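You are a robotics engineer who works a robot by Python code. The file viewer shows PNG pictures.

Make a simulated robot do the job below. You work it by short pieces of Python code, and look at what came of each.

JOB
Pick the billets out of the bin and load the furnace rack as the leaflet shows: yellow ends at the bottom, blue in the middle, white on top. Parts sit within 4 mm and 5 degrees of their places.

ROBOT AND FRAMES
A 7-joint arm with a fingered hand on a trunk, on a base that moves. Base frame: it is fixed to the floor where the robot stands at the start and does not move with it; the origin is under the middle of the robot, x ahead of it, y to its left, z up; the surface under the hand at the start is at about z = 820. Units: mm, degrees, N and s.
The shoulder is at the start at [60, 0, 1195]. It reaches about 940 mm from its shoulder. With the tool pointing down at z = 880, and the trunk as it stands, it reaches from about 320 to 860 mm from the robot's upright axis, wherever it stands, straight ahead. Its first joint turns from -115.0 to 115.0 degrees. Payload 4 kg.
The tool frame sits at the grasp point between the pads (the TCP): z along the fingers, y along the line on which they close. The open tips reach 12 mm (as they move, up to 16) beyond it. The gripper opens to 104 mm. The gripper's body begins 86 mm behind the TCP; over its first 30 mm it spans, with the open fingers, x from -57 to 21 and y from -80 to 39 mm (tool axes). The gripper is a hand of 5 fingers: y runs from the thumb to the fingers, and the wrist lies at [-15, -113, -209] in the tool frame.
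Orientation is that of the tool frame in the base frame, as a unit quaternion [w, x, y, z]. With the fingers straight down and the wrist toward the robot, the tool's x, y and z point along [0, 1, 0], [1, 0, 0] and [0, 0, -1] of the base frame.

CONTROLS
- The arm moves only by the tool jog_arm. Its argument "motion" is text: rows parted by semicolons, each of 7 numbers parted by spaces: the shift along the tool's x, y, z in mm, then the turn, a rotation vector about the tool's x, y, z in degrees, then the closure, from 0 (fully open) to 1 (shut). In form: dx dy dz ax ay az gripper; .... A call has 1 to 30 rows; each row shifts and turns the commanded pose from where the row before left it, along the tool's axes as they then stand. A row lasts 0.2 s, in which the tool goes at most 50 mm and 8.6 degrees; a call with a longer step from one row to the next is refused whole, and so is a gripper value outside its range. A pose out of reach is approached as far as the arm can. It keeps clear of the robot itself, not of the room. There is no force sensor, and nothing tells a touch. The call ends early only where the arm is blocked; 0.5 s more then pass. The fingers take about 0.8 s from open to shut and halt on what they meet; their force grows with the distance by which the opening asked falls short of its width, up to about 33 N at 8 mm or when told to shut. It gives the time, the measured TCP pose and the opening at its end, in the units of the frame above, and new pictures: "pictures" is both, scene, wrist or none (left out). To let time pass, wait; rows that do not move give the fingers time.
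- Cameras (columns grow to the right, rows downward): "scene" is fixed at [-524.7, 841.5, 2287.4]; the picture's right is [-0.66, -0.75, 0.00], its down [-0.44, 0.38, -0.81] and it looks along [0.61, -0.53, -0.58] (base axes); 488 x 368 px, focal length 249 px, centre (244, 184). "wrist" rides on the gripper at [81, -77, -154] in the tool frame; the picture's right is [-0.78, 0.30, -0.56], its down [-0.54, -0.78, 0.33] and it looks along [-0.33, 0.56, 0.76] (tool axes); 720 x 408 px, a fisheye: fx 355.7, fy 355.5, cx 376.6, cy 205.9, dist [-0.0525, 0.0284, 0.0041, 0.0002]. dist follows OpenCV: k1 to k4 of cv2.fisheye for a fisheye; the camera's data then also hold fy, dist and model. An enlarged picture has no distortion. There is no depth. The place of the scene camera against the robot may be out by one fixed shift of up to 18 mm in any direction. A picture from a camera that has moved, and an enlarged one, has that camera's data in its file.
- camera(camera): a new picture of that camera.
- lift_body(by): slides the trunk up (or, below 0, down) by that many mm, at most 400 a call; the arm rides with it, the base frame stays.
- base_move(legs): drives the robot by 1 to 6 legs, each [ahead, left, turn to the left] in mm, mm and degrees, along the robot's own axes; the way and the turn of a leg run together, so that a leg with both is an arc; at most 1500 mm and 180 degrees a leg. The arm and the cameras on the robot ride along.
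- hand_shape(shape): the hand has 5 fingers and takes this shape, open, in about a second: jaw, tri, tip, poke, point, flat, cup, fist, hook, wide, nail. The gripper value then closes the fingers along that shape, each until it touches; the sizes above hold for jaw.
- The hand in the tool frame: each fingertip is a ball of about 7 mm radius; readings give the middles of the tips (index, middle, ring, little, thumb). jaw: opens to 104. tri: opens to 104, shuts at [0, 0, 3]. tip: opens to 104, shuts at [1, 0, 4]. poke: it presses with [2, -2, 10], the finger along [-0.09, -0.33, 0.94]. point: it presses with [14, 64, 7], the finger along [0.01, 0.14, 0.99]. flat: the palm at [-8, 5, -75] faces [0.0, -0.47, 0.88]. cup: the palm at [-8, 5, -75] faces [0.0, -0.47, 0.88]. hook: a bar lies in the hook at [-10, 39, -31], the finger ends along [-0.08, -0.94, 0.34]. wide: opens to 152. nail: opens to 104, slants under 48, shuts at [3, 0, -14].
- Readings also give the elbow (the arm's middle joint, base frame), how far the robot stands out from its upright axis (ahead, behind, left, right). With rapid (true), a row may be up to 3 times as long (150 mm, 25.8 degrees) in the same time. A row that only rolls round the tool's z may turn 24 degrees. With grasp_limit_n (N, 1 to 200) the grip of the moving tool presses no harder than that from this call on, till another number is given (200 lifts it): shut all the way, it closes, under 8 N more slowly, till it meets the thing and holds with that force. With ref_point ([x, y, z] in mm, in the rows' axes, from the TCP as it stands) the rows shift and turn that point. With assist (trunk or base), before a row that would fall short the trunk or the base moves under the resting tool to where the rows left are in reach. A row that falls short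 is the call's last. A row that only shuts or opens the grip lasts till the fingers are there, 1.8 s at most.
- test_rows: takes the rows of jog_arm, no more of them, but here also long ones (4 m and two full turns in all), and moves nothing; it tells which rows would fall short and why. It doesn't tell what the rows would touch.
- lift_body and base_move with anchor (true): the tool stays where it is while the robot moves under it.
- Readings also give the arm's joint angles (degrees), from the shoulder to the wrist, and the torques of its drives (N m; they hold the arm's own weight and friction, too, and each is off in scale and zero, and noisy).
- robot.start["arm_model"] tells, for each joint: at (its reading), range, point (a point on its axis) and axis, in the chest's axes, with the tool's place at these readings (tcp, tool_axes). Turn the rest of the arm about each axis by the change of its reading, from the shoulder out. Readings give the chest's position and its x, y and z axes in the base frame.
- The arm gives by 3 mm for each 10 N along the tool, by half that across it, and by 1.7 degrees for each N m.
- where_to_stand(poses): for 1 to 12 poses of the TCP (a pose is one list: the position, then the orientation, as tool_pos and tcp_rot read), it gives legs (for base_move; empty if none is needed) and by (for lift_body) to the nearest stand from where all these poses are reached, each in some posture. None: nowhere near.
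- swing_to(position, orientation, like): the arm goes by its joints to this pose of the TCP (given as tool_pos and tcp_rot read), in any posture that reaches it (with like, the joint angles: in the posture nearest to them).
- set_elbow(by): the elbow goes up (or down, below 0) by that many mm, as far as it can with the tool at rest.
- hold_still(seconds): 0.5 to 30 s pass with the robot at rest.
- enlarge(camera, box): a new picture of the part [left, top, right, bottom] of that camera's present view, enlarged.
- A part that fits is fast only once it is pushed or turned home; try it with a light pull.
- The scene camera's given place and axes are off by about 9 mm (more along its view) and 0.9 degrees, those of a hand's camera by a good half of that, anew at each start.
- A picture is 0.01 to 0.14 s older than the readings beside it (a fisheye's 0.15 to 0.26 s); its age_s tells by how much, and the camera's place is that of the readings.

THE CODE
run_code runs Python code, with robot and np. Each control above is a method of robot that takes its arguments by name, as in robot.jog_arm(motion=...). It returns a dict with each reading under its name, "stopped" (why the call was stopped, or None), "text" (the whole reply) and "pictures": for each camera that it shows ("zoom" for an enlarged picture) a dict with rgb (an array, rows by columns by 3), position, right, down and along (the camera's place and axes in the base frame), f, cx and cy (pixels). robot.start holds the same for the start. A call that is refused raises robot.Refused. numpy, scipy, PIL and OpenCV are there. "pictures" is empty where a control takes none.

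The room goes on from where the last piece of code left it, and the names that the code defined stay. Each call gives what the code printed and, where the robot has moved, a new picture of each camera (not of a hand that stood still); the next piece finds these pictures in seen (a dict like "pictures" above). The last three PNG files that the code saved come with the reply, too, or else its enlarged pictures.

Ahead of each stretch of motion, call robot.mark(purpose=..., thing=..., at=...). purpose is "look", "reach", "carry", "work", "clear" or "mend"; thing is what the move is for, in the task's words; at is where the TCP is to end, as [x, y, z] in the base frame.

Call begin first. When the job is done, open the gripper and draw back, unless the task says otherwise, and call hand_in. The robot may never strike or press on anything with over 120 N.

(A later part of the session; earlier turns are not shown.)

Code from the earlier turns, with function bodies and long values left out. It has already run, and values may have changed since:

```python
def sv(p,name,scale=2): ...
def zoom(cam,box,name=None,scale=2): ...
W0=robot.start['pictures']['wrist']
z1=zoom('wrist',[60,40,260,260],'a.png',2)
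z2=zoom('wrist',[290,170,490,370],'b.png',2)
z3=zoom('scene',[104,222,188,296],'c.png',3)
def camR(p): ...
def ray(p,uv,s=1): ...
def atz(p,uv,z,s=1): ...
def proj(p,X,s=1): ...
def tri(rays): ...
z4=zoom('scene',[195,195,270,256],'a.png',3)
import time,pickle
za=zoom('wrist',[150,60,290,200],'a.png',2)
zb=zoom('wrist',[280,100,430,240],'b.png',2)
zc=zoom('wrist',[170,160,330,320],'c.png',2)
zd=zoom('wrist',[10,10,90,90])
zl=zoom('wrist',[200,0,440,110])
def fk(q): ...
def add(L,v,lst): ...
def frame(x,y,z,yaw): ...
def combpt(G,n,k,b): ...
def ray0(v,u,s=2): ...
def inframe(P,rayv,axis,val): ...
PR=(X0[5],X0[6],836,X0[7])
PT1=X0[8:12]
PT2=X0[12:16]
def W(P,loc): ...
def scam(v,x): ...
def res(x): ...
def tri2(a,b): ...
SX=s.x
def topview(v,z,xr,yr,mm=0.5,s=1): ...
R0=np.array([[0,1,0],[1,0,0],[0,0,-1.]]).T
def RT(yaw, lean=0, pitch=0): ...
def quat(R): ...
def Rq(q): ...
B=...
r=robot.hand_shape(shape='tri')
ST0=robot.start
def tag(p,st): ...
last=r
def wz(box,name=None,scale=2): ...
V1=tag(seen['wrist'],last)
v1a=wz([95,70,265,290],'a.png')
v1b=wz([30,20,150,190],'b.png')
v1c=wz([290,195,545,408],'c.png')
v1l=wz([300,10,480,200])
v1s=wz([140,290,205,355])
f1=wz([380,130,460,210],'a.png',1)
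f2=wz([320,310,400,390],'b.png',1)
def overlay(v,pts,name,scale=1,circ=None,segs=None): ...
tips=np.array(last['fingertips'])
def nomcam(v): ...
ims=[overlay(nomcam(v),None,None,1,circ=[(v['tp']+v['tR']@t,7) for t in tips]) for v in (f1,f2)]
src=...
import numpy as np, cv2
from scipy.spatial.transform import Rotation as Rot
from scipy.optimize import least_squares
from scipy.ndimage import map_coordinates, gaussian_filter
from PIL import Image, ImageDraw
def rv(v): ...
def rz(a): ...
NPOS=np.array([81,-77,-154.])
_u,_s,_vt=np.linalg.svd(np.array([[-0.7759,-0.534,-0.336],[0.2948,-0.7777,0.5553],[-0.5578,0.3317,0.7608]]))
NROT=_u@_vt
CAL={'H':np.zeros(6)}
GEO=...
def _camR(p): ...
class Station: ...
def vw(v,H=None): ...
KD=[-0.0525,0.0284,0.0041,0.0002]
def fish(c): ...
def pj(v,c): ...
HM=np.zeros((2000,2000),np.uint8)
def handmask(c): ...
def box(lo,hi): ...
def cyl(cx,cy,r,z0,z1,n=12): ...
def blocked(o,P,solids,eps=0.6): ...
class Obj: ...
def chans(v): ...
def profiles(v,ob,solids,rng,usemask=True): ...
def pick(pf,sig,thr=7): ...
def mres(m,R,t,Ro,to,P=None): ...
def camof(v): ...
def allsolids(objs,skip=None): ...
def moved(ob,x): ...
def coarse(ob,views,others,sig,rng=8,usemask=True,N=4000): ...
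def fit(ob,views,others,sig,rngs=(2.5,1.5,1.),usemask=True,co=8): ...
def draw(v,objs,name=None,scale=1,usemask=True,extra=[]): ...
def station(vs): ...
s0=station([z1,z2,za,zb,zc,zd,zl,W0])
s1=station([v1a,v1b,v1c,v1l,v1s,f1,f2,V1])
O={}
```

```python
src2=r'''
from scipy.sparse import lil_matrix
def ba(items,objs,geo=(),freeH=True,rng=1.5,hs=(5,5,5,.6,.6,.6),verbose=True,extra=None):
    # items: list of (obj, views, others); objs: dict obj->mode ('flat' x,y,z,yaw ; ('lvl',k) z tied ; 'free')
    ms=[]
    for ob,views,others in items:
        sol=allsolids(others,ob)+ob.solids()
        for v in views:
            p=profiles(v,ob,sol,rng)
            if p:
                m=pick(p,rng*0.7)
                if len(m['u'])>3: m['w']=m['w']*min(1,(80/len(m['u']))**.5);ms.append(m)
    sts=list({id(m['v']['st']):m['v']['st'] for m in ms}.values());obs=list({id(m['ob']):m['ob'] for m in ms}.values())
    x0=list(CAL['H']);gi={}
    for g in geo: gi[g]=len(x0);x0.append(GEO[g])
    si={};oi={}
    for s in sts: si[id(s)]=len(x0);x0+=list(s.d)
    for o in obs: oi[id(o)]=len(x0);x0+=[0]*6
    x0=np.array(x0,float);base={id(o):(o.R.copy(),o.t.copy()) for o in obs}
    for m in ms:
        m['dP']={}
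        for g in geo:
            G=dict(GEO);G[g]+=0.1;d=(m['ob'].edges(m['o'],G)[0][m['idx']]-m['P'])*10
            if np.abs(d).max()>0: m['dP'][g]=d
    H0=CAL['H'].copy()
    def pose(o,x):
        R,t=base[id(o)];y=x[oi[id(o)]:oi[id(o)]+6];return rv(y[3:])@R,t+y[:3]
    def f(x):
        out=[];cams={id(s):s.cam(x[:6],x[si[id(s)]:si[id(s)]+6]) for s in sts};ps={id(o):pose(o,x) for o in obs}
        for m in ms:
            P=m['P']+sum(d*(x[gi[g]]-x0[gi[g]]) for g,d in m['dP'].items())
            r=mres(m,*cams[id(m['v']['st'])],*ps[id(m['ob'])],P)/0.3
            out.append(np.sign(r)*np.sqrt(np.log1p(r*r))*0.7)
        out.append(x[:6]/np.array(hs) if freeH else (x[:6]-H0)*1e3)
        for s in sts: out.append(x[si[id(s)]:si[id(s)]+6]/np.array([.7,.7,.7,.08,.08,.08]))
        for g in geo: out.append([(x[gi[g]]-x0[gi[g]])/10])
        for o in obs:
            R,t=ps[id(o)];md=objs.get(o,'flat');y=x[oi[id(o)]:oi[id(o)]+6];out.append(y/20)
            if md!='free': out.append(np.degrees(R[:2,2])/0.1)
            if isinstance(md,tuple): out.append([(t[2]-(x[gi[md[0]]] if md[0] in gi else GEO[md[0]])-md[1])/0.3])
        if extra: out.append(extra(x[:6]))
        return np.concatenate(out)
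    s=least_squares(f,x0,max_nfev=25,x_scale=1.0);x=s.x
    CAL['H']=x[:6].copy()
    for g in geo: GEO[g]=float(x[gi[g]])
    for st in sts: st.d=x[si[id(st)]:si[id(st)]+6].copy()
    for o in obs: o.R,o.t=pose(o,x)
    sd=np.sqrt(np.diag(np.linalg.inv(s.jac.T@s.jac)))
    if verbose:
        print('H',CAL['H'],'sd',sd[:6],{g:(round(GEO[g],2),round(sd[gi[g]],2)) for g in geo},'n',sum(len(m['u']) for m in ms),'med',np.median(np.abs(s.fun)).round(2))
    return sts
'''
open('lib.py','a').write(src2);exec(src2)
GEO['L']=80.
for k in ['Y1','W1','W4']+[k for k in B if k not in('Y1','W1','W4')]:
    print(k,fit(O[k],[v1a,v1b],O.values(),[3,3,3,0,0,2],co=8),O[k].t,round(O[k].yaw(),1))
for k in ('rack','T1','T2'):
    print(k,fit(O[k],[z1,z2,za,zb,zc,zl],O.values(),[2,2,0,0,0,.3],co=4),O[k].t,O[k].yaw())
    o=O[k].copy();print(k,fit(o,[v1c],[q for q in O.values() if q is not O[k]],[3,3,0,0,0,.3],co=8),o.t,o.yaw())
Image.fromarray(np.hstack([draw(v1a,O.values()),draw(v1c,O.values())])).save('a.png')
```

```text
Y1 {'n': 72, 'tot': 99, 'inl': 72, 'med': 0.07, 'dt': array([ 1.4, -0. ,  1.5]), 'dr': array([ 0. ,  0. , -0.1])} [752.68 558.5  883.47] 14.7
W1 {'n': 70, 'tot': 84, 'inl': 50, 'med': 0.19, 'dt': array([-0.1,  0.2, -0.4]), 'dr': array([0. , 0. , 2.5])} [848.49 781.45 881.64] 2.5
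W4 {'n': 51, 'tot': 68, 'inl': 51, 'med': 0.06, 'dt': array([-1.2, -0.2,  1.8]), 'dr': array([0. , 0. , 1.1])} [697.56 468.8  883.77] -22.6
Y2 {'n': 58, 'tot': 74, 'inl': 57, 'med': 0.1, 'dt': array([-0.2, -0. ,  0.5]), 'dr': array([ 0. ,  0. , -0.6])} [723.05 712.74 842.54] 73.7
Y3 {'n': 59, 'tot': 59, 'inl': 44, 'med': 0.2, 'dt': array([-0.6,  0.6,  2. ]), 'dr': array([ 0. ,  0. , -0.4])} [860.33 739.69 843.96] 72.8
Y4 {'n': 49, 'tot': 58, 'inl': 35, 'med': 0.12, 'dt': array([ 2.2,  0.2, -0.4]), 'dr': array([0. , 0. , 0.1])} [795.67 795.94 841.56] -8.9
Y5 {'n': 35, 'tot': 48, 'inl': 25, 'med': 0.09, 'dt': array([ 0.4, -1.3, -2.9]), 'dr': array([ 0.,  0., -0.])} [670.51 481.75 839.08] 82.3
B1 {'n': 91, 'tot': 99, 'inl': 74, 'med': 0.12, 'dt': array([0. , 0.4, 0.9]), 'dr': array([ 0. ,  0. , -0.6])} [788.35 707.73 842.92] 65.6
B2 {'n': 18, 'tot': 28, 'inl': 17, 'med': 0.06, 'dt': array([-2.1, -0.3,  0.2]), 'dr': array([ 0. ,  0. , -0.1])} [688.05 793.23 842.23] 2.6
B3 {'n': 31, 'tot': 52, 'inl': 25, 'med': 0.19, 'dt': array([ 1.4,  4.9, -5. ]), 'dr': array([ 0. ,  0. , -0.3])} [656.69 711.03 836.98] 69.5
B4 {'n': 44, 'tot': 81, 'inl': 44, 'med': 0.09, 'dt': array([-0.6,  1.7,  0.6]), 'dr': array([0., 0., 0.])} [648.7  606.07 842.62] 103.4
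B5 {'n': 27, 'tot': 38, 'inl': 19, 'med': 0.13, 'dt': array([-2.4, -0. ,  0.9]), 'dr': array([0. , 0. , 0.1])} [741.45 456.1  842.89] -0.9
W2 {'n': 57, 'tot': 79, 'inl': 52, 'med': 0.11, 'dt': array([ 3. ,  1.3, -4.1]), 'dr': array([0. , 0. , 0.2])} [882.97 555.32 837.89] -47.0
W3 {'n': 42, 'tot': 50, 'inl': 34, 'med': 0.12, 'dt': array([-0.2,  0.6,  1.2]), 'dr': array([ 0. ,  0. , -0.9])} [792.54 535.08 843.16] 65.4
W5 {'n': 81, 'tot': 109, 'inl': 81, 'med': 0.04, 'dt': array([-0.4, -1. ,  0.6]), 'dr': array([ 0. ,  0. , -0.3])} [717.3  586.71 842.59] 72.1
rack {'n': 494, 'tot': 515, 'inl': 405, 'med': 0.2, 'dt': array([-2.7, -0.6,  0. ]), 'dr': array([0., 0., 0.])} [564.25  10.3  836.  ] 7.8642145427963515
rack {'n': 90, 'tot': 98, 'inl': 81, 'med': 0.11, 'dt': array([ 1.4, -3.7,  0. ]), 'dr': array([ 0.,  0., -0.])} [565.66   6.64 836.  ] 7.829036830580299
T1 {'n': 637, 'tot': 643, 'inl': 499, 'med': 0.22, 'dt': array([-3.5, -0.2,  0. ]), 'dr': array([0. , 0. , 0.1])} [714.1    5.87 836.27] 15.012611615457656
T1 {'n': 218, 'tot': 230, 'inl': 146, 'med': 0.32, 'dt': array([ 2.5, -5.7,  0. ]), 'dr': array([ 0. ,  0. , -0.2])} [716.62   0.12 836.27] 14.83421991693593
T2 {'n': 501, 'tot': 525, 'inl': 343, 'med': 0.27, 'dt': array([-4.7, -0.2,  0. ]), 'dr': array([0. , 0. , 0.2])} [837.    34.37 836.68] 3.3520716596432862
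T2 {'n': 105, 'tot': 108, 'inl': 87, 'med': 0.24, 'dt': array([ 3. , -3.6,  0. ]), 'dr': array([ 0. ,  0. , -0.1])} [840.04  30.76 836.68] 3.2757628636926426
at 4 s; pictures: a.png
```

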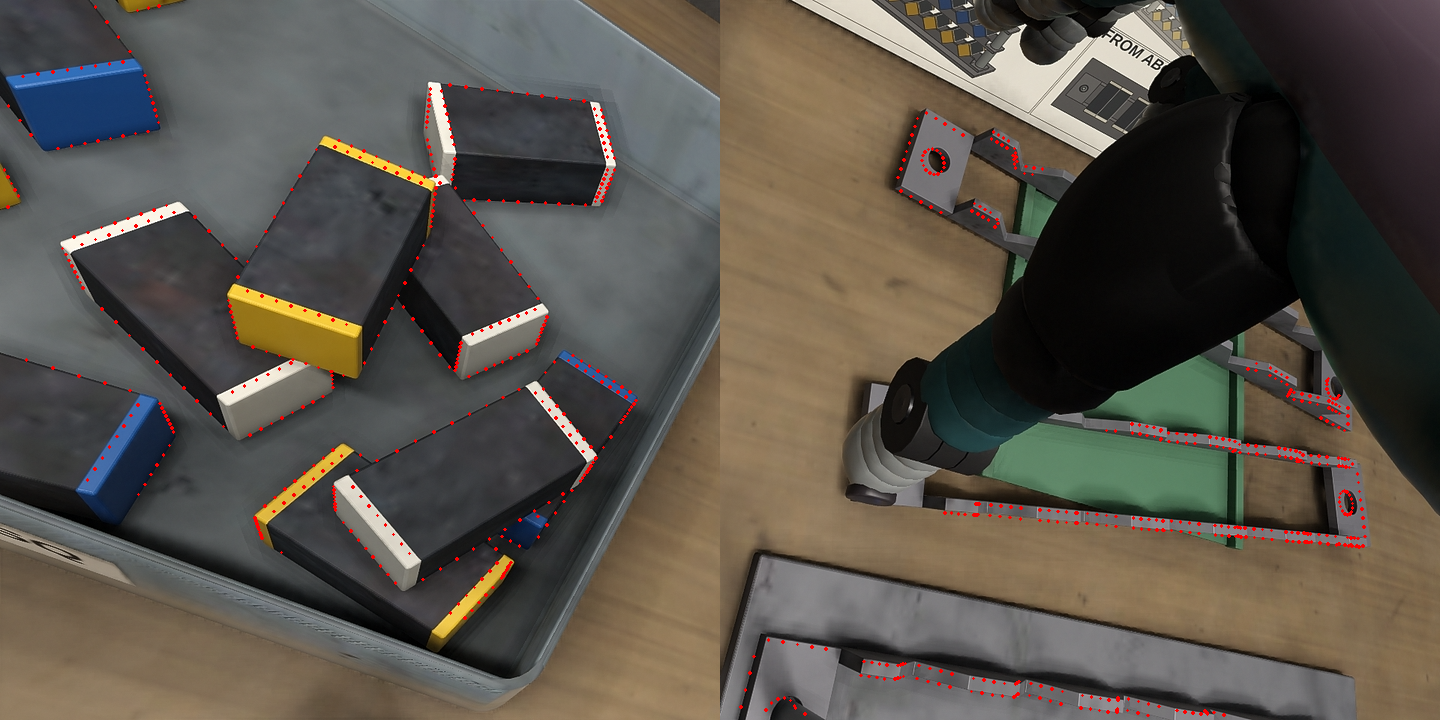

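```python
k_=72/72.5;c0=s0.cam()[1]
for k in ('rack','T1','T2'): O[k].t=c0+(O[k].t-c0)*k_
for g in ('p','wi','wo','hole','ra','pe','post'): GEO[g]*=k_
GEO['c']=4.8;GEO['zf']=822.7
for k in B: O[k].t[2]=GEO['zf']+(60 if k in('Y1','W1','W4') else 20)
for k in B: fit(O[k],[v1a,v1b],O.values(),[3,3,0,0,0,2],co=6)
al=list(O.values())
modes={O[k]:('zf',60 if k in('Y1','W1','W4') else 20) for k in B}
items=[(O[k],[z1,z2,za,zb,zc,zl,v1c],al) for k in('rack','T1','T2')]+[(O[k],[v1a,v1b,zd],al) for k in B]
t=time.time()
for rng in (3,2,1.2):
    ba(items,modes,geo=('L','c','zf','p','wi','wo','hole','ra','pe','rh','rp'),rng=rng);print(time.time()-t)
print(s0.d,s1.d)
for k,o in O.items(): print(k,o.t,round(o.yaw(),2))
```

```text
H [-0.5  -0.87  0.05 -0.09  0.21  0.28] sd [3.46 3.47 3.27 0.08 0.07 0.15] {'L': (80.19, np.float64(0.12)), 'c': (5.35, np.float64(0.04)), 'zf': (822.86, np.float64(3.26)), 'p': (71.94, np.float64(0.1)), 'wi': (23.07, np.float64(0.04)), 'wo': (28.95, np.float64(0.05)), 'hole': (204.98, np.float64(0.28)), 'ra': (184.95, np.float64(9.82)), 'pe': (224.78, np.float64(0.29)), 'rh': (7.98, np.float64(0.08)), 'rp': (6.91, np.float64(0.12))} n 3310 med 0.16
9.041414022445679
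H [-0.31 -0.59 -0.22 -0.1   0.19  0.27] sd [3.46 3.47 3.27 0.08 0.07 0.14] {'L': (80.26, np.float64(0.11)), 'c': (5.41, np.float64(0.04)), 'zf': (822.71, np.float64(3.26)), 'p': (72.1, np.float64(0.09)), 'wi': (23.1, np.float64(0.04)), 'wo': (29.01, np.float64(0.05)), 'hole': (205.37, np.float64(0.26)), 'ra': (184.96, np.float64(10.0)), 'pe': (225.21, np.float64(0.27)), 'rh': (8.08, np.float64(0.07)), 'rp': (6.91, np.float64(0.11))} n 3478 med 0.16
14.689831256866455
H [-0.18 -0.33 -0.15 -0.1   0.19  0.27] sd [3.46 3.47 3.27 0.08 0.07 0.14] {'L': (80.26, np.float64(0.11)), 'c': (5.41, np.float64(0.04)), 'zf': (822.61, np.float64(3.26)), 'p': (72.11, np.float64(0.09)), 'wi': (23.11, np.float64(0.04)), 'wo': (29.02, np.float64(0.05)), 'hole': (205.41, np.float64(0.26)), 'ra': (184.97, np.float64(10.0)), 'pe': (225.26, np.float64(0.27)), 'rh': (8.07, np.float64(0.07)), 'rp': (6.91, np.float64(0.11))} n 3491 med 0.17
18.306443214416504
[-0.05 -0.23  0.2  -0.01 -0.03 -0.02] [ 0.04  0.22 -0.2   0.01  0.03  0.02]
Y1 [754.07 559.53 882.78] 14.58
Y2 [724.97 714.23 842.65] 73.48
Y3 [863.76 741.58 842.71] 72.89
Y4 [797.52 796.65 842.57] -11.08
Y5 [670.03 481.7  842.54] 81.85
B1 [790.54 708.98 842.61] 65.29
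B2 [690.25 794.98 842.61] 2.5
B3 [657.23 708.16 842.66] 69.68
B4 [649.88 607.47 842.52] 102.96
B5 [742.21 456.88 842.55] -1.35
W1 [850.83 782.36 882.53] 1.13
W2 [880.45 554.75 842.59] -47.53
W3 [793.78 535.75 842.55] 66.03
W4 [698.42 469.76 882.66] -22.96
W5 [718.54 587.8  842.59] 71.86
rack [563.95  11.08 837.95] 7.54
T1 [713.58   5.52 838.02] 14.61
T2 [837.01  33.26 838.21] 2.92
bin [781.5 630.5 820. ] 4.7
at 4 s; pictures: none, as the robot has not moved
```

```python
src3=r'''
from scipy.spatial.transform import Slerp
CMD={}
def plan(wps,start=None,acc=14.):
    # wps: list of dict(p,R,g,v (mm/row),b (blend mm))
    st=start or CMD;K=[dict(p=np.array(st['p'],float),R=st['R'],g=st['g'])]
    for w in wps:
        w=dict(w);w.setdefault('R',K[-1]['R']);w.setdefault('g',K[-1]['g']);w['p']=np.array(w.get('p',K[-1]['p']),float);K.append(w)
    Q=[]
    for k in K:
        q=Rot.from_matrix(k['R']).as_quat()
        if Q and q@Q[-1][3:7]<0: q=-q
        Q.append(np.r_[k['p'],q,k['g']])
    def dist(a,b):
        qa=a[3:7]/np.linalg.norm(a[3:7]);qb=b[3:7]/np.linalg.norm(b[3:7])
        return max(np.linalg.norm(a[:3]-b[:3]),np.degrees(4*np.arcsin(min(1,np.linalg.norm(qa-qb)/2)))*5.8,abs(a[7]-b[7])*60,1e-6)
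    Ls=[dist(a,b) for a,b in zip(Q[:-1],Q[1:])];pts=[Q[0]];vs=[K[1].get('v',46)]
    def put(x,v): pts.append(x);vs.append(v)
    for i in range(1,len(Q)):
        v=K[i].get('v',46);a=pts[-1]
        if i<len(Q)-1:
            b=K[i].get('b',30);f1=min(b/Ls[i-1],0.5 if i>1 else 0.9);f2=min(b/Ls[i],0.5 if i<len(Q)-2 else 0.9)
            e=Q[i]+(Q[i-1]-Q[i])*f1;s=Q[i]+(Q[i+1]-Q[i])*f2
        else: e=Q[i]
        for t in np.linspace(0,1,max(2,int(dist(a,e))+2))[1:]: put(a+(e-a)*t,v)
        if i<len(Q)-1:
            v2=K[i+1].get('v',46)
            for t in np.linspace(0,1,max(2,int(2*b)))[1:]: put((1-t)**2*e+2*t*(1-t)*Q[i]+t*t*s,min(v if t<.5 else v2,max(b*0.8,6)))
    pts=np.array(pts);ds=np.array([dist(a,b) for a,b in zip(pts[:-1],pts[1:])]);v=np.array(vs,float);v[0]=min(v[0],4);v[-1]=min(v[-1],3)
    for i in range(1,len(v)): v[i]=min(v[i],np.sqrt(v[i-1]**2+2*acc*ds[i-1]))
    for i in range(len(v)-2,-1,-1): v[i]=min(v[i],np.sqrt(v[i+1]**2+2*acc*ds[i]))
    T=np.r_[0,np.cumsum(ds*2/(v[1:]+v[:-1]))];n=int(np.ceil(T[-1]-0.02)) or 1;tt=np.linspace(0,T[-1],n+1)[1:]
    X=np.array([np.interp(tt,T,pts[:,j]) for j in range(8)]).T
    return [dict(p=x[:3],R=Rot.from_quat(x[3:7]).as_matrix(),g=float(np.clip(x[7],0,1))) for x in X]
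def rows(path,start=None):
    c=start or CMD;out=[]
    for k in path:
        d=c['R'].T@(k['p']-c['p']);a=Rot.from_matrix(c['R'].T@k['R']).as_rotvec(degrees=True)
        out.append(' '.join('%.3f'%x for x in np.r_[d,a,k['g']]));c=k
    return out
LOG=[]
def run(path,**kw):
    global last
    i=0;n=len(path);m=int(np.ceil(n/np.ceil(n/30)))
    while i<n:
        part=path[i:i+m];r=robot.jog_arm(motion='; '.join(rows(part)),**kw);last=r;i+=m
        CMD.update(part[-1])
        e=np.array(r['tool_pos'])-CMD['p'];a=Rot.from_matrix(Rq(r['tcp_rot'])@CMD['R'].T).as_rotvec(degrees=True)
        LOG.append((r['time_s'],dict(CMD),r['tool_pos'],r['tcp_rot'],r['joint angles'],r['joint torques']))
        print('t',r['time_s'],'rows',len(part),'pos',r['tool_pos'],'err',e.round(1),a.round(1),'w',r['width'],'q',r['joint angles'])
        if r['stopped'] or np.linalg.norm(e)>12:
            print('STOPPED',r['stopped'],r['text'][:600]);raise RuntimeError('stopped')
    return r
def test(path):
    st=max(1,int(np.ceil(len(path)/30)));p=path[::-1][::st][::-1]
    return robot.test_rows(motion='; '.join(rows(p)))['text']
def go(wps,**kw): return run(plan(wps),**kw)
def snap(boxes,full=False):
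    vs=[wz(list(map(int,b))) for b in boxes];return station(vs)
def boxof(P,pad=12,st=None):
    R=Rq(last['tcp_rot']);t=np.array(last['tool_pos']);H=CAL['H']
    c=(np.atleast_2d(P)-(t+R@(NPOS+H[:3])))@(R@rv(H[3:])@NROT);u=fish(c)
    lo=np.clip(u.min(0)-pad,0,[700,390]);hi=np.clip(u.max(0)+pad,[20,18],[720,408]);return [lo[0],lo[1],hi[0],hi[1]]
def corners(ob):
    h={'billet':(40,20,20),'sleeve':(16,16,16)}.get(ob.kind,(30,225,20))
    return np.array([[a*h[0],b*h[1],c*h[2]] for a in(-1,1) for b in(-1,1) for c in(-1,1)])@ob.R.T+ob.t
def show(ims,name='a.png'):
    h=max(i.shape[0] for i in ims);Image.fromarray(np.hstack([np.pad(i,((0,h-i.shape[0]),(0,0),(0,0))) for i in ims])).save(name)
'''
open('lib.py','a').write(src3);exec(src3)
GEO.update(ra=185.)
R_,t_=s1.tool();CMD.update(p=t_,R=R_,g=0.)
# what the fingertips would imply for the camera shift
def tipres(h):
    H=np.r_[h,CAL['H'][3:]];Rc=rv(H[3:])@NROT;out=[]
    for v,u,i in ((f1,(170,402),0),(f1,(322,517),1),(f2,(265,410),4)):
        out+=list(pj(v,((tips[i]-NPOS-H[:3])@Rc)[None])[0]-u)
    return np.array(out)
s=least_squares(tipres,np.zeros(3));print('tips imply',s.x,s.fun)
y=O['Y1'];Rg=RT(y.yaw(),22)
path=plan([dict(p=y.t+[-10,5,110],R=Rg,g=0.05)])
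print(test(path))
robot.mark(purpose='reach',thing='yellow billet',at=y.t.round().tolist())
run(path)
s2=snap([boxof(np.vstack([corners(O[k]) for k in ks])) for ks in (['Y1','W5','W3','W2'],['Y2','B1','Y3','W1','Y4'],['B3','B4','Y2','B2'],['W4','Y5','B5'])])
show([draw(v,O.values()) for v in s2.views[:2]],'a.png');show([draw(v,O.values()) for v in s2.views[2:]],'b.png')
sh=zoom('scene',[125,205,185,265],'c.png',2)
```

```text
tips imply [  2.83 -10.06  -2.47] [ 5.63  1.31 -6.34 -2.26  0.4   0.67]
every row is in reach
fingertips at the last pose, as now bent (base frame): [[797.0, 585.0, 987.0], [802.0, 569.0, 993.0], [737.0, 558.0, 1049.0], [737.0, 550.0, 1058.0], [686.0, 548.0, 991.0]]
t 7.0 rows 9 pos [741.6, 564.6, 992.8] err [-2.5  0.1  0. ] [-0.3  0.  -0.3] w 95.9 q [-51.2, 43.0, -27.6, 101.3, -53.1, 14.4, 62.7]
at 7 s; pictures: scene, wrist, a.png, b.png, c.png
```

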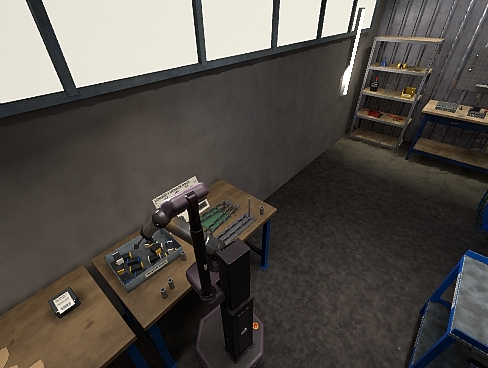

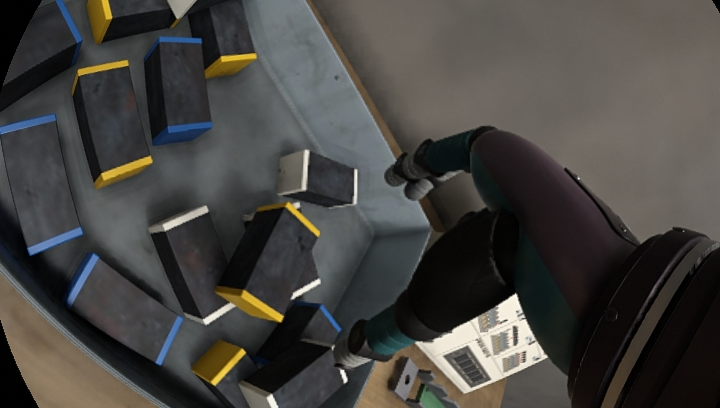

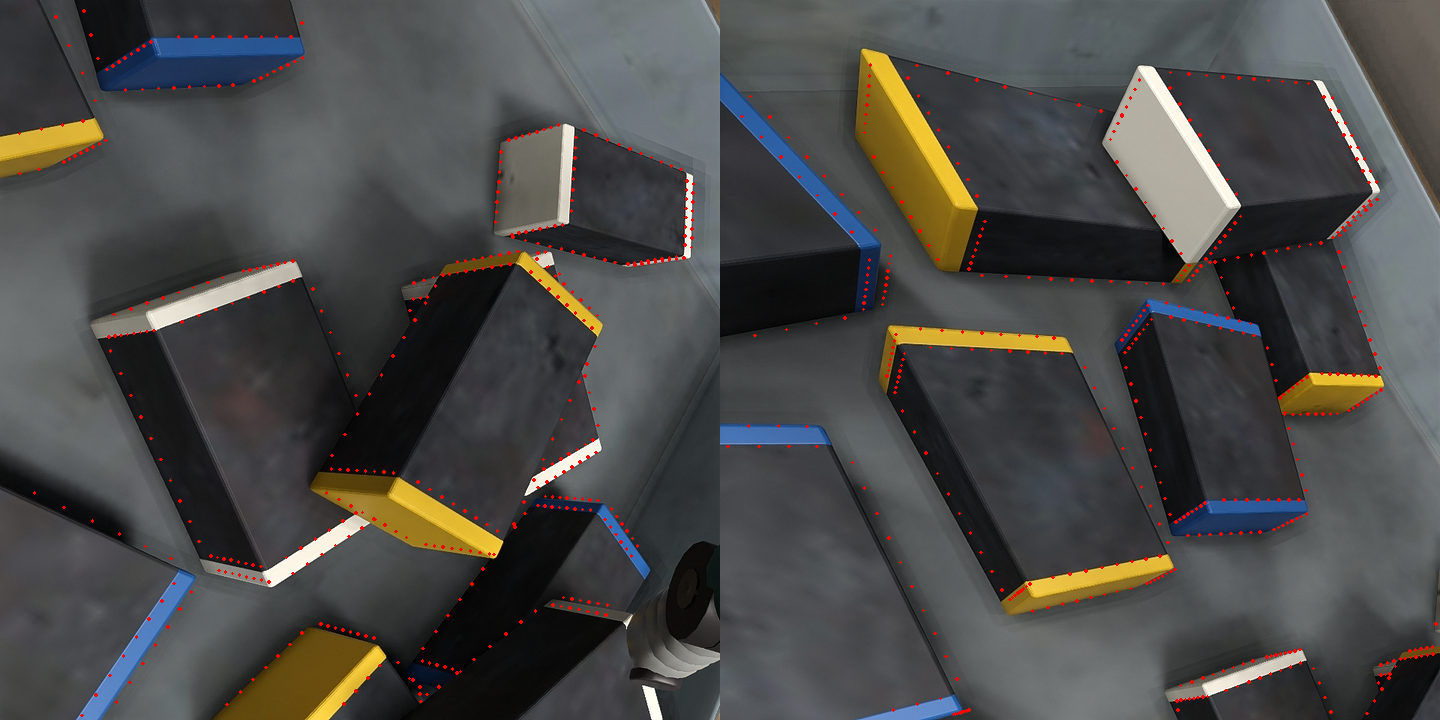

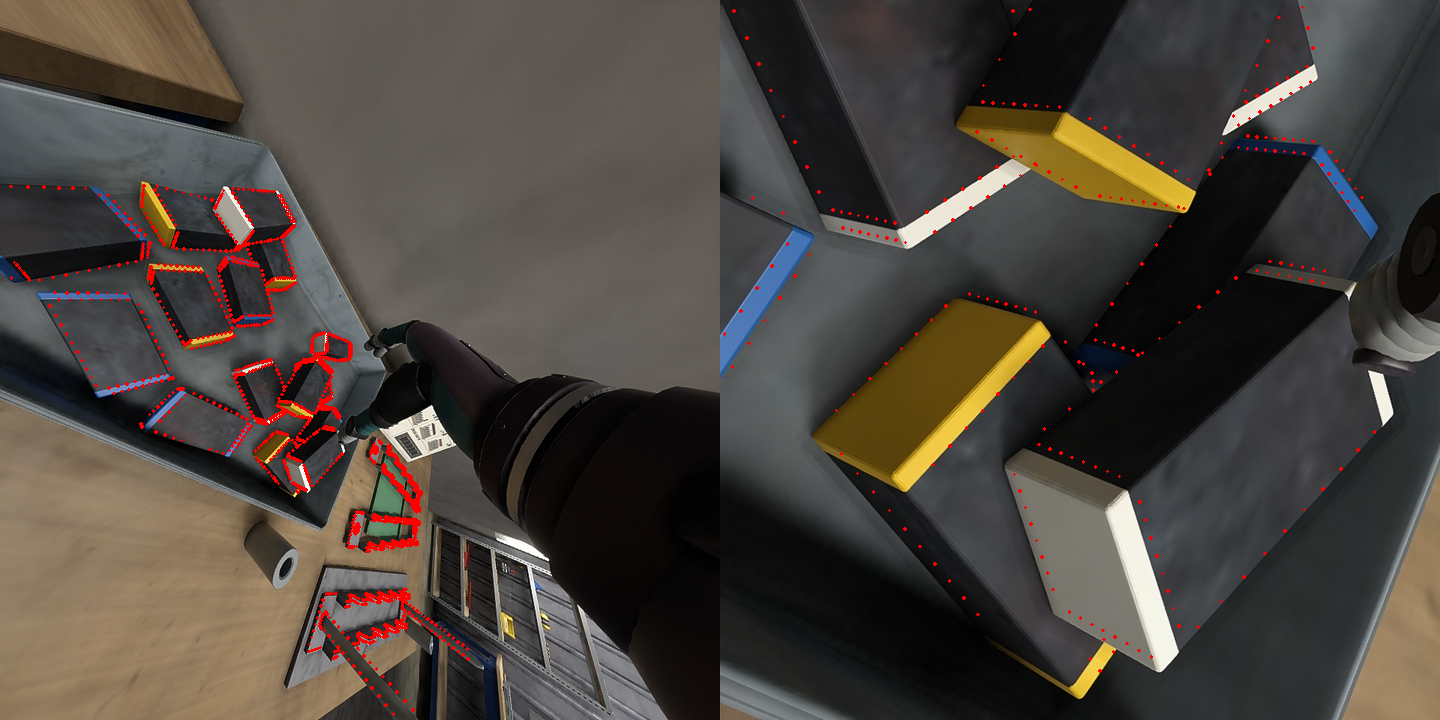

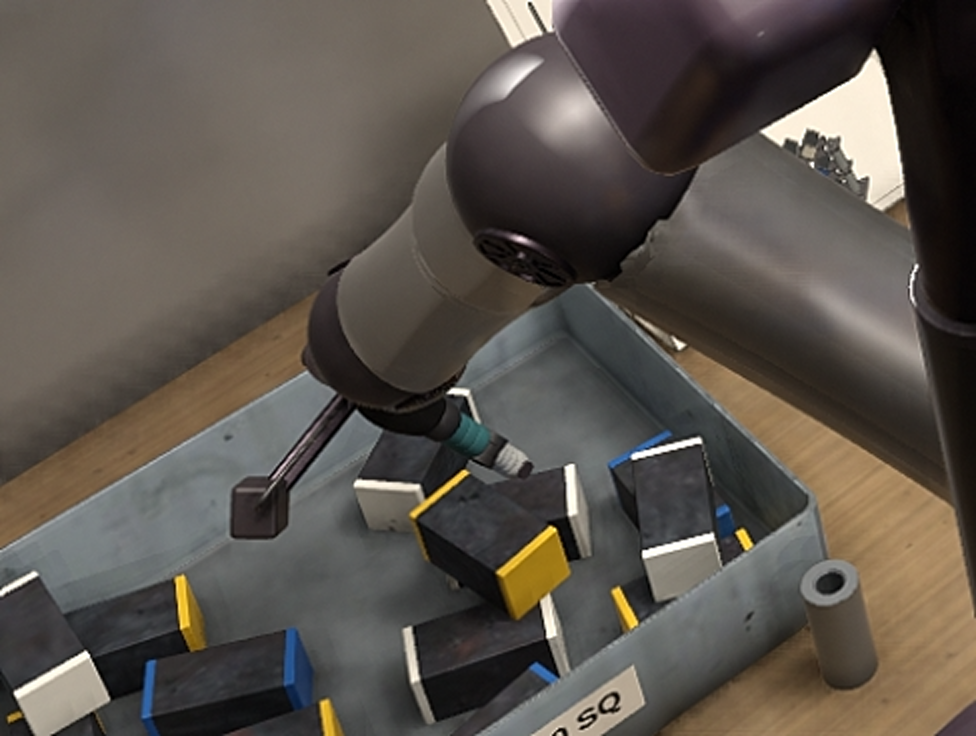

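```python
al=list(O.values())
v2r=wz([380,340,480,408]);v2r['st']=s2
items=[(O[k],[z1,z2,za,zb,zc,zl,v1c,v2r,s2.views[2]],al) for k in('rack','T1','T2')]+[(O[k],[v1a,v1b,zd]+s2.views,al) for k in B]
for rng in (4,2.5,1.2):
    ba(items,modes,geo=('L','c','zf','p','wi','wo','hole','pe'),rng=rng)
print(s0.d,s1.d,s2.d)
print(last['tool_pos'],s2.t0,s2.tool()[1],CMD['p'])
q=last['joint angles'];pf,Rf,_=fk(q);Rc=np.array(last['chest axes']).T;print('fk',Rc@pf+last['chest position'])
for k,o in O.items(): print(k,o.t,round(o.yaw(),2))
print(last['fingertips'])
```

```text
H [ 0.04  0.1   0.22 -0.1   0.21  0.12] sd [1.8  3.03 2.35 0.06 0.06 0.1 ] {'L': (80.36, np.float64(0.08)), 'c': (5.47, np.float64(0.03)), 'zf': (822.3, np.float64(2.31)), 'p': (72.14, np.float64(0.07)), 'wi': (23.14, np.float64(0.03)), 'wo': (29.04, np.float64(0.04)), 'hole': (205.45, np.float64(0.2)), 'pe': (225.37, np.float64(0.21))} n 6441 med 0.23
H [ 0.2  -0.16  0.45 -0.11  0.21  0.11] sd [1.8  3.03 2.35 0.06 0.06 0.1 ] {'L': (80.36, np.float64(0.08)), 'c': (5.47, np.float64(0.03)), 'zf': (822.13, np.float64(2.31)), 'p': (72.14, np.float64(0.07)), 'wi': (23.12, np.float64(0.03)), 'wo': (29.04, np.float64(0.04)), 'hole': (205.42, np.float64(0.2)), 'pe': (225.33, np.float64(0.21))} n 6420 med 0.22
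H [ 0.29 -0.17  0.32 -0.11  0.21  0.12] sd [1.8  3.03 2.36 0.06 0.06 0.1 ] {'L': (80.38, np.float64(0.08)), 'c': (5.48, np.float64(0.03)), 'zf': (822.17, np.float64(2.31)), 'p': (72.18, np.float64(0.07)), 'wi': (23.12, np.float64(0.03)), 'wo': (29.04, np.float64(0.04)), 'hole': (205.51, np.float64(0.19)), 'pe': (225.44, np.float64(0.21))} n 6404 med 0.23
[ 0.02 -0.57  0.4  -0.03 -0.02 -0.03] [-0.67  0.51  0.03  0.    0.04  0.01] [ 0.65  0.06 -0.43  0.03 -0.01  0.02]
[741.6, 564.6, 992.8] [742.47 563.58 991.68] [743.12 563.65 991.25] [744.07 564.53 992.78]
fk [742.09 563.6  993.96]
Y1 [753.25 560.93 882.27] 14.67
Y2 [723.78 715.66 842.16] 73.36
Y3 [862.54 743.47 842.16] 73.08
Y4 [796.17 798.41 842.07] -10.97
Y5 [669.24 482.79 842.13] 81.91
B1 [789.34 710.48 842.22] 65.31
B2 [688.77 796.49 842.14] 2.63
B3 [655.97 709.3  842.39] 69.92
B4 [648.89 608.61 842.09] 103.2
B5 [741.64 458.24 842.09] -1.3
W1 [849.44 784.04 882.22] 1.26
W2 [879.63 556.42 842.19] -47.29
W3 [792.98 537.25 842.1 ] 66.13
W4 [697.8  470.97 882.24] -22.75
W5 [717.61 589.16 842.12] 71.93
rack [564.44  11.7  837.37] 7.69
T1 [714.22   6.51 837.37] 14.76
T2 [837.76  34.6  837.51] 3.06
bin [781.5 630.5 820. ] 4.7
[[10.0, 55.9, 3.2], [-8.5, 56.7, 3.9], [-24.7, -6.8, -54.6], [-36.4, -8.5, -60.6], [-0.2, -57.0, 2.0]]
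at 7 s; pictures: 037_zoom.png
```

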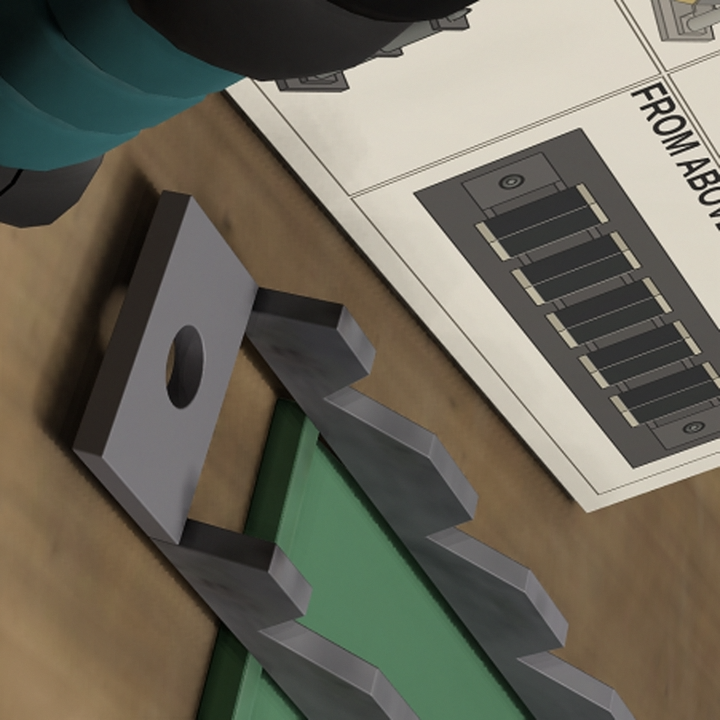

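```python
src2=src2.replace('out.append(y/20)','out.append(y/300)').replace('(x[gi[g]]-x0[gi[g]])/10','(x[gi[g]]-x0[gi[g]])/50');exec(src2)
for rng in (1.5,1.2):
    ba(items,modes,geo=('L','c','zf','p','wi','wo','hole','pe'),rng=rng,hs=(20,20,20,1,1,1))
print(s0.d,s1.d,s2.d)
for k in ('Y1','rack'): print(k,O[k].t,round(O[k].yaw(),2))
print(tipres(CAL['H'][:3]))
```

```text
H [ 0.37  0.57  0.85 -0.11  0.21  0.12] sd [ 2.81 15.85 10.23  0.06  0.06  0.11] {'L': (80.38, np.float64(0.08)), 'c': (5.48, np.float64(0.03)), 'zf': (821.66, np.float64(10.23)), 'p': (72.17, np.float64(0.07)), 'wi': (23.12, np.float64(0.03)), 'wo': (29.05, np.float64(0.04)), 'hole': (205.5, np.float64(0.2)), 'pe': (225.43, np.float64(0.21))} n 6417 med 0.22
H [ 0.4   0.57  0.89 -0.11  0.21  0.12] sd [ 2.81 15.85 10.23  0.06  0.06  0.11] {'L': (80.38, np.float64(0.08)), 'c': (5.48, np.float64(0.03)), 'zf': (821.62, np.float64(10.23)), 'p': (72.17, np.float64(0.07)), 'wi': (23.12, np.float64(0.03)), 'wo': (29.04, np.float64(0.04)), 'hole': (205.5, np.float64(0.2)), 'pe': (225.44, np.float64(0.21))} n 6408 med 0.22
[ 0.02 -0.56  0.39 -0.03 -0.02 -0.03] [-0.68  0.49  0.03  0.    0.04  0.02] [ 0.66  0.08 -0.42  0.03 -0.01  0.02]
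Y1 [754.01 561.02 881.73] 14.68
rack [565.19  11.8  836.82] 7.69
[-22.58  68.2  -27.99  67.55 -64.52 174.06]
at 7 s; pictures: none, as the robot has not moved
```

```python
def fitscene(pairs,x0,rngs=(5,3,2)):
    x=np.array(x0,float)
    for rng in rngs:
        ms=[]
        for v,keys in pairs:
            w=scam(v,x)
            for k in keys:
                p=profiles(w,O[k],allsolids(O.values()),rng)
                if p: m=pick(p,rng*.7);m['v0']=v;ms.append(m)
        def f(y): return np.r_[np.concatenate([mres(m,*camof(scam(m['v0'],y)),m['ob'].R,m['ob'].t) for m in ms]),y[:3]/15,y[3:]/0.9]
        s=least_squares(f,x,loss='cauchy',f_scale=.6);x=s.x
    print('scene',x,np.median(np.abs(s.fun)),len(s.fun));return x
SX2=fitscene([(z3,list(B)),(z4,['rack','T1','T2'])],SX)
def tipsw(st,tp): R,t=st.tool();return np.array(tp)@R.T+t
ims=[]
for v,st,tp,c in ((sh,s2,last['fingertips'],(256,230)),(z4,s0,ST0['fingertips'],(330,100)),(z4,s0,ST0['fingertips'],(268,52))):
    w=scam(v,SX2);im=overlay(w,[st.cam()[1]],None,8,circ=[(X,7) for X in tipsw(st,tp)])
    ims.append(im[max(0,c[1]*8-300):c[1]*8+300,c[0]*8-240:c[0]*8+240])
show(ims,'a.png')
show([draw(scam(sh,SX2),O.values(),scale=2)],'b.png')
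print(proj(scam(sh,SX2),s2.cam()[1],2))
```

```text
scene [ 0.21 -6.84  1.66  0.78  0.14 -0.17] 0.29367616323816614 1592
[[281.3 519.1]]
at 7 s; pictures: a.png, b.png
```

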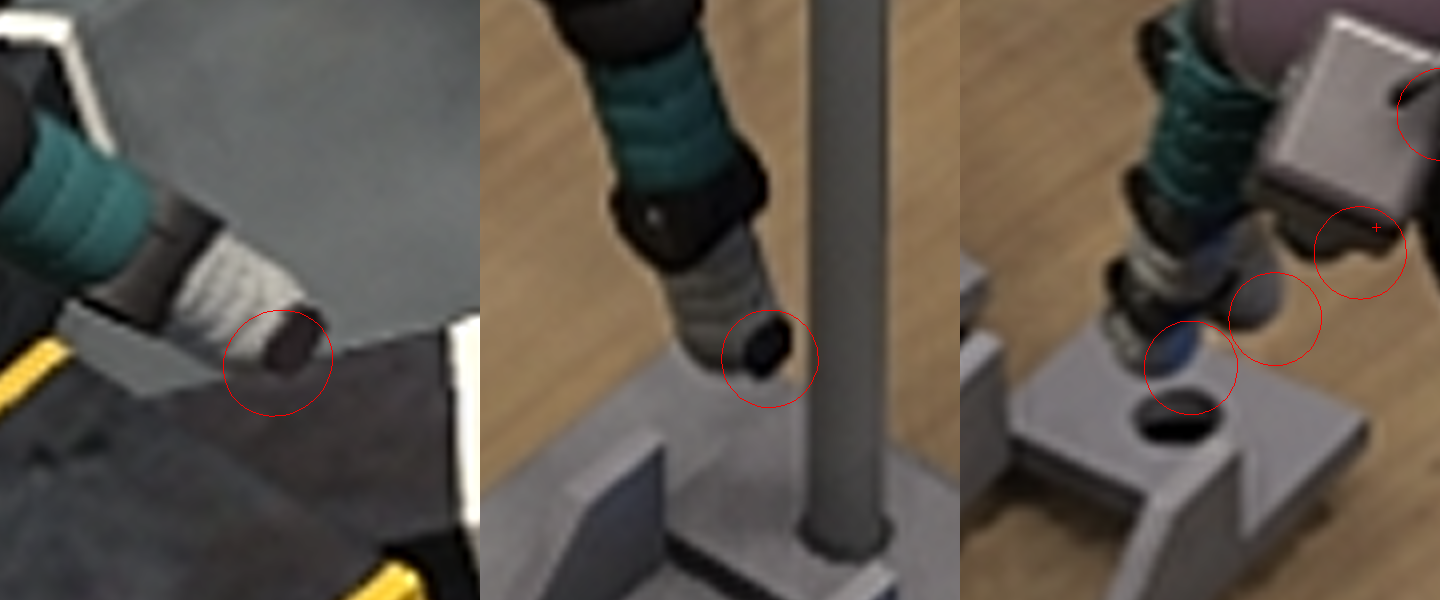

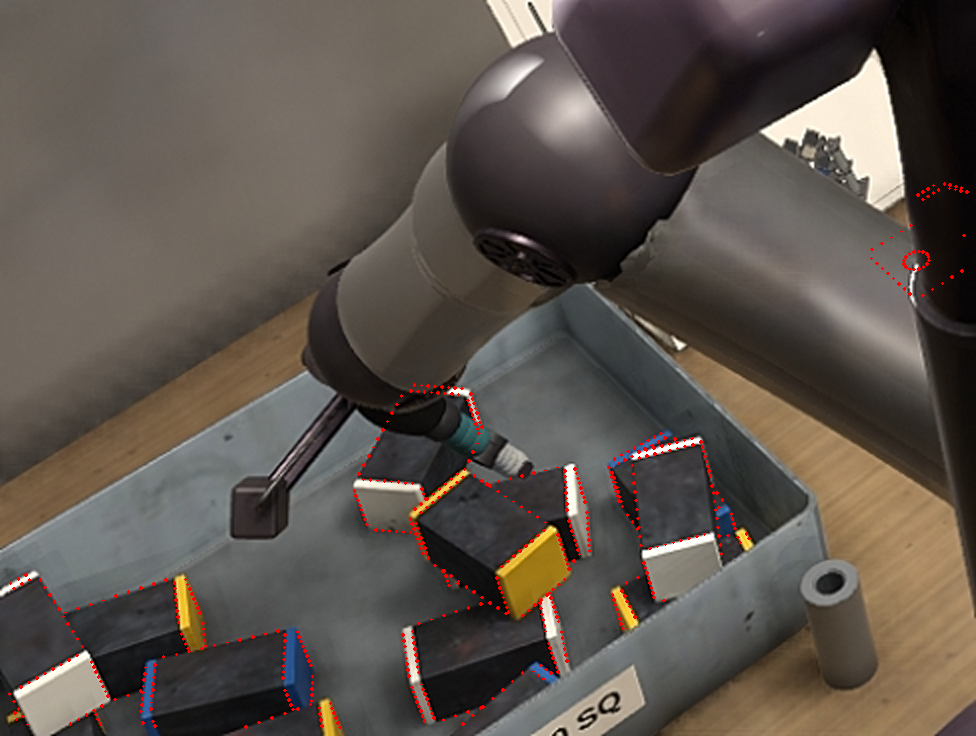

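```python
def tipextra(H):
    Rc=rv(H[3:])@NROT;out=[]
    for v,u,i,s_ in ((f1,(170,402),0,12),(f1,(322,517),1,12),(f2,(265,410),4,20)):
        out+=list((pj(v,((tips[i]-NPOS-H[:3])@Rc)[None])[0]-u)/s_)
    return np.array(out)
dH=np.array([2,-10,-2.5])-CAL['H'][:3];CAL['H'][:3]+=dH
for o in O.values(): o.t=o.t+R0@dH
GEO['zf']+=(R0@dH)[2]
for rng in (2.5,1.2):
    ba(items,modes,geo=('L','c','zf','p','wi','wo','hole','pe'),rng=rng,hs=(8,8,8,1,1,1),extra=tipextra)
print(s0.d,s1.d,s2.d,tipextra(CAL['H']))
for k,o in O.items(): print(k,o.t,round(o.yaw(),2))
SX2=fitscene([(z3,list(B)),(z4,['rack','T1','T2'])],SX2+np.r_[R0@dH,0,0,0])
ims=[]
for v,st,tp,c in ((sh,s2,last['fingertips'],(256,230)),(z4,s0,ST0['fingertips'],(330,100)),(z4,s0,ST0['fingertips'],(268,52))):
    w=scam(v,SX2);im=overlay(w,[st.cam()[1]],None,8,circ=[(X,7) for X in tipsw(st,tp)])
    ims.append(im[max(0,c[1]*8-300):c[1]*8+300,c[0]*8-240:c[0]*8+240])
show(ims,'a.png')
def binsegs(b):
    a,c,h=b.dim;P=[b.R@[x*a,y*c,z]+b.t for z in (3,h) for x,y in((-1,-1),(1,-1),(1,1),(-1,1))]
    return [(P[i+o],P[(i+1)%4+o]) for o in(0,4) for i in range(4)]
O['bin'].t[2]=GEO['zf']-3
show([overlay(vw(s2.views[2]),None,None,1,segs=binsegs(O['bin'])),overlay(vw(v1a),None,None,1,segs=binsegs(O['bin']))],'b.png')
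overlay(scam(z3,SX2),None,'c.png',2,segs=binsegs(O['bin']));
```

```text
H [ 1.72 -9.37 -1.68 -0.11  0.21  0.14] sd [0.94 1.27 1.6  0.06 0.06 0.1 ] {'L': (80.32, np.float64(0.08)), 'c': (5.45, np.float64(0.03)), 'zf': (824.12, np.float64(1.52)), 'p': (72.14, np.float64(0.07)), 'wi': (23.12, np.float64(0.03)), 'wo': (29.04, np.float64(0.04)), 'hole': (205.42, np.float64(0.19)), 'pe': (225.34, np.float64(0.2))} n 6403 med 0.2
H [ 1.8  -9.37 -1.79 -0.1   0.21  0.15] sd [0.95 1.27 1.61 0.06 0.06 0.1 ] {'L': (80.33, np.float64(0.08)), 'c': (5.48, np.float64(0.03)), 'zf': (824.14, np.float64(1.52)), 'p': (72.15, np.float64(0.07)), 'wi': (23.11, np.float64(0.03)), 'wo': (29.03, np.float64(0.04)), 'hole': (205.42, np.float64(0.19)), 'pe': (225.34, np.float64(0.2))} n 6394 med 0.22
[-0.16 -0.88  0.24 -0.03 -0.02 -0.03] [-0.73 -0.08 -0.25 -0.    0.03  0.01] [ 0.89  0.95  0.01  0.03 -0.    0.02] [ 0.18  0.06 -0.75 -0.16 -0.53  0.47]
Y1 [743.92 561.61 884.25] 14.65
Y2 [714.55 716.29 844.12] 73.35
Y3 [853.28 744.01 844.09] 73.03
Y4 [786.95 798.96 844.  ] -10.99
Y5 [659.91 483.55 844.12] 81.91
B1 [780.06 711.04 844.2 ] 65.28
B2 [679.61 797.09 844.1 ] 2.59
B3 [646.74 709.97 844.36] 69.81
B4 [639.63 609.31 844.07] 103.18
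B5 [732.26 458.96 844.08] -1.33
W1 [840.18 784.56 884.14] 1.24
W2 [870.24 557.03 844.16] -47.33
W3 [783.62 537.91 844.09] 66.1
W4 [688.44 471.73 884.25] -22.78
W5 [708.32 589.84 844.11] 71.9
rack [554.9   12.75 839.48] 7.66
T1 [704.61   7.48 839.47] 14.73
T2 [828.1   35.48 839.59] 3.03
bin [770.93 632.1  823.39] 4.7
scene [-8.88 -5.37  3.64  0.76  0.15 -0.21] 0.29792212596723805 1589
at 7 s; pictures: a.png, b.png, c.png
```

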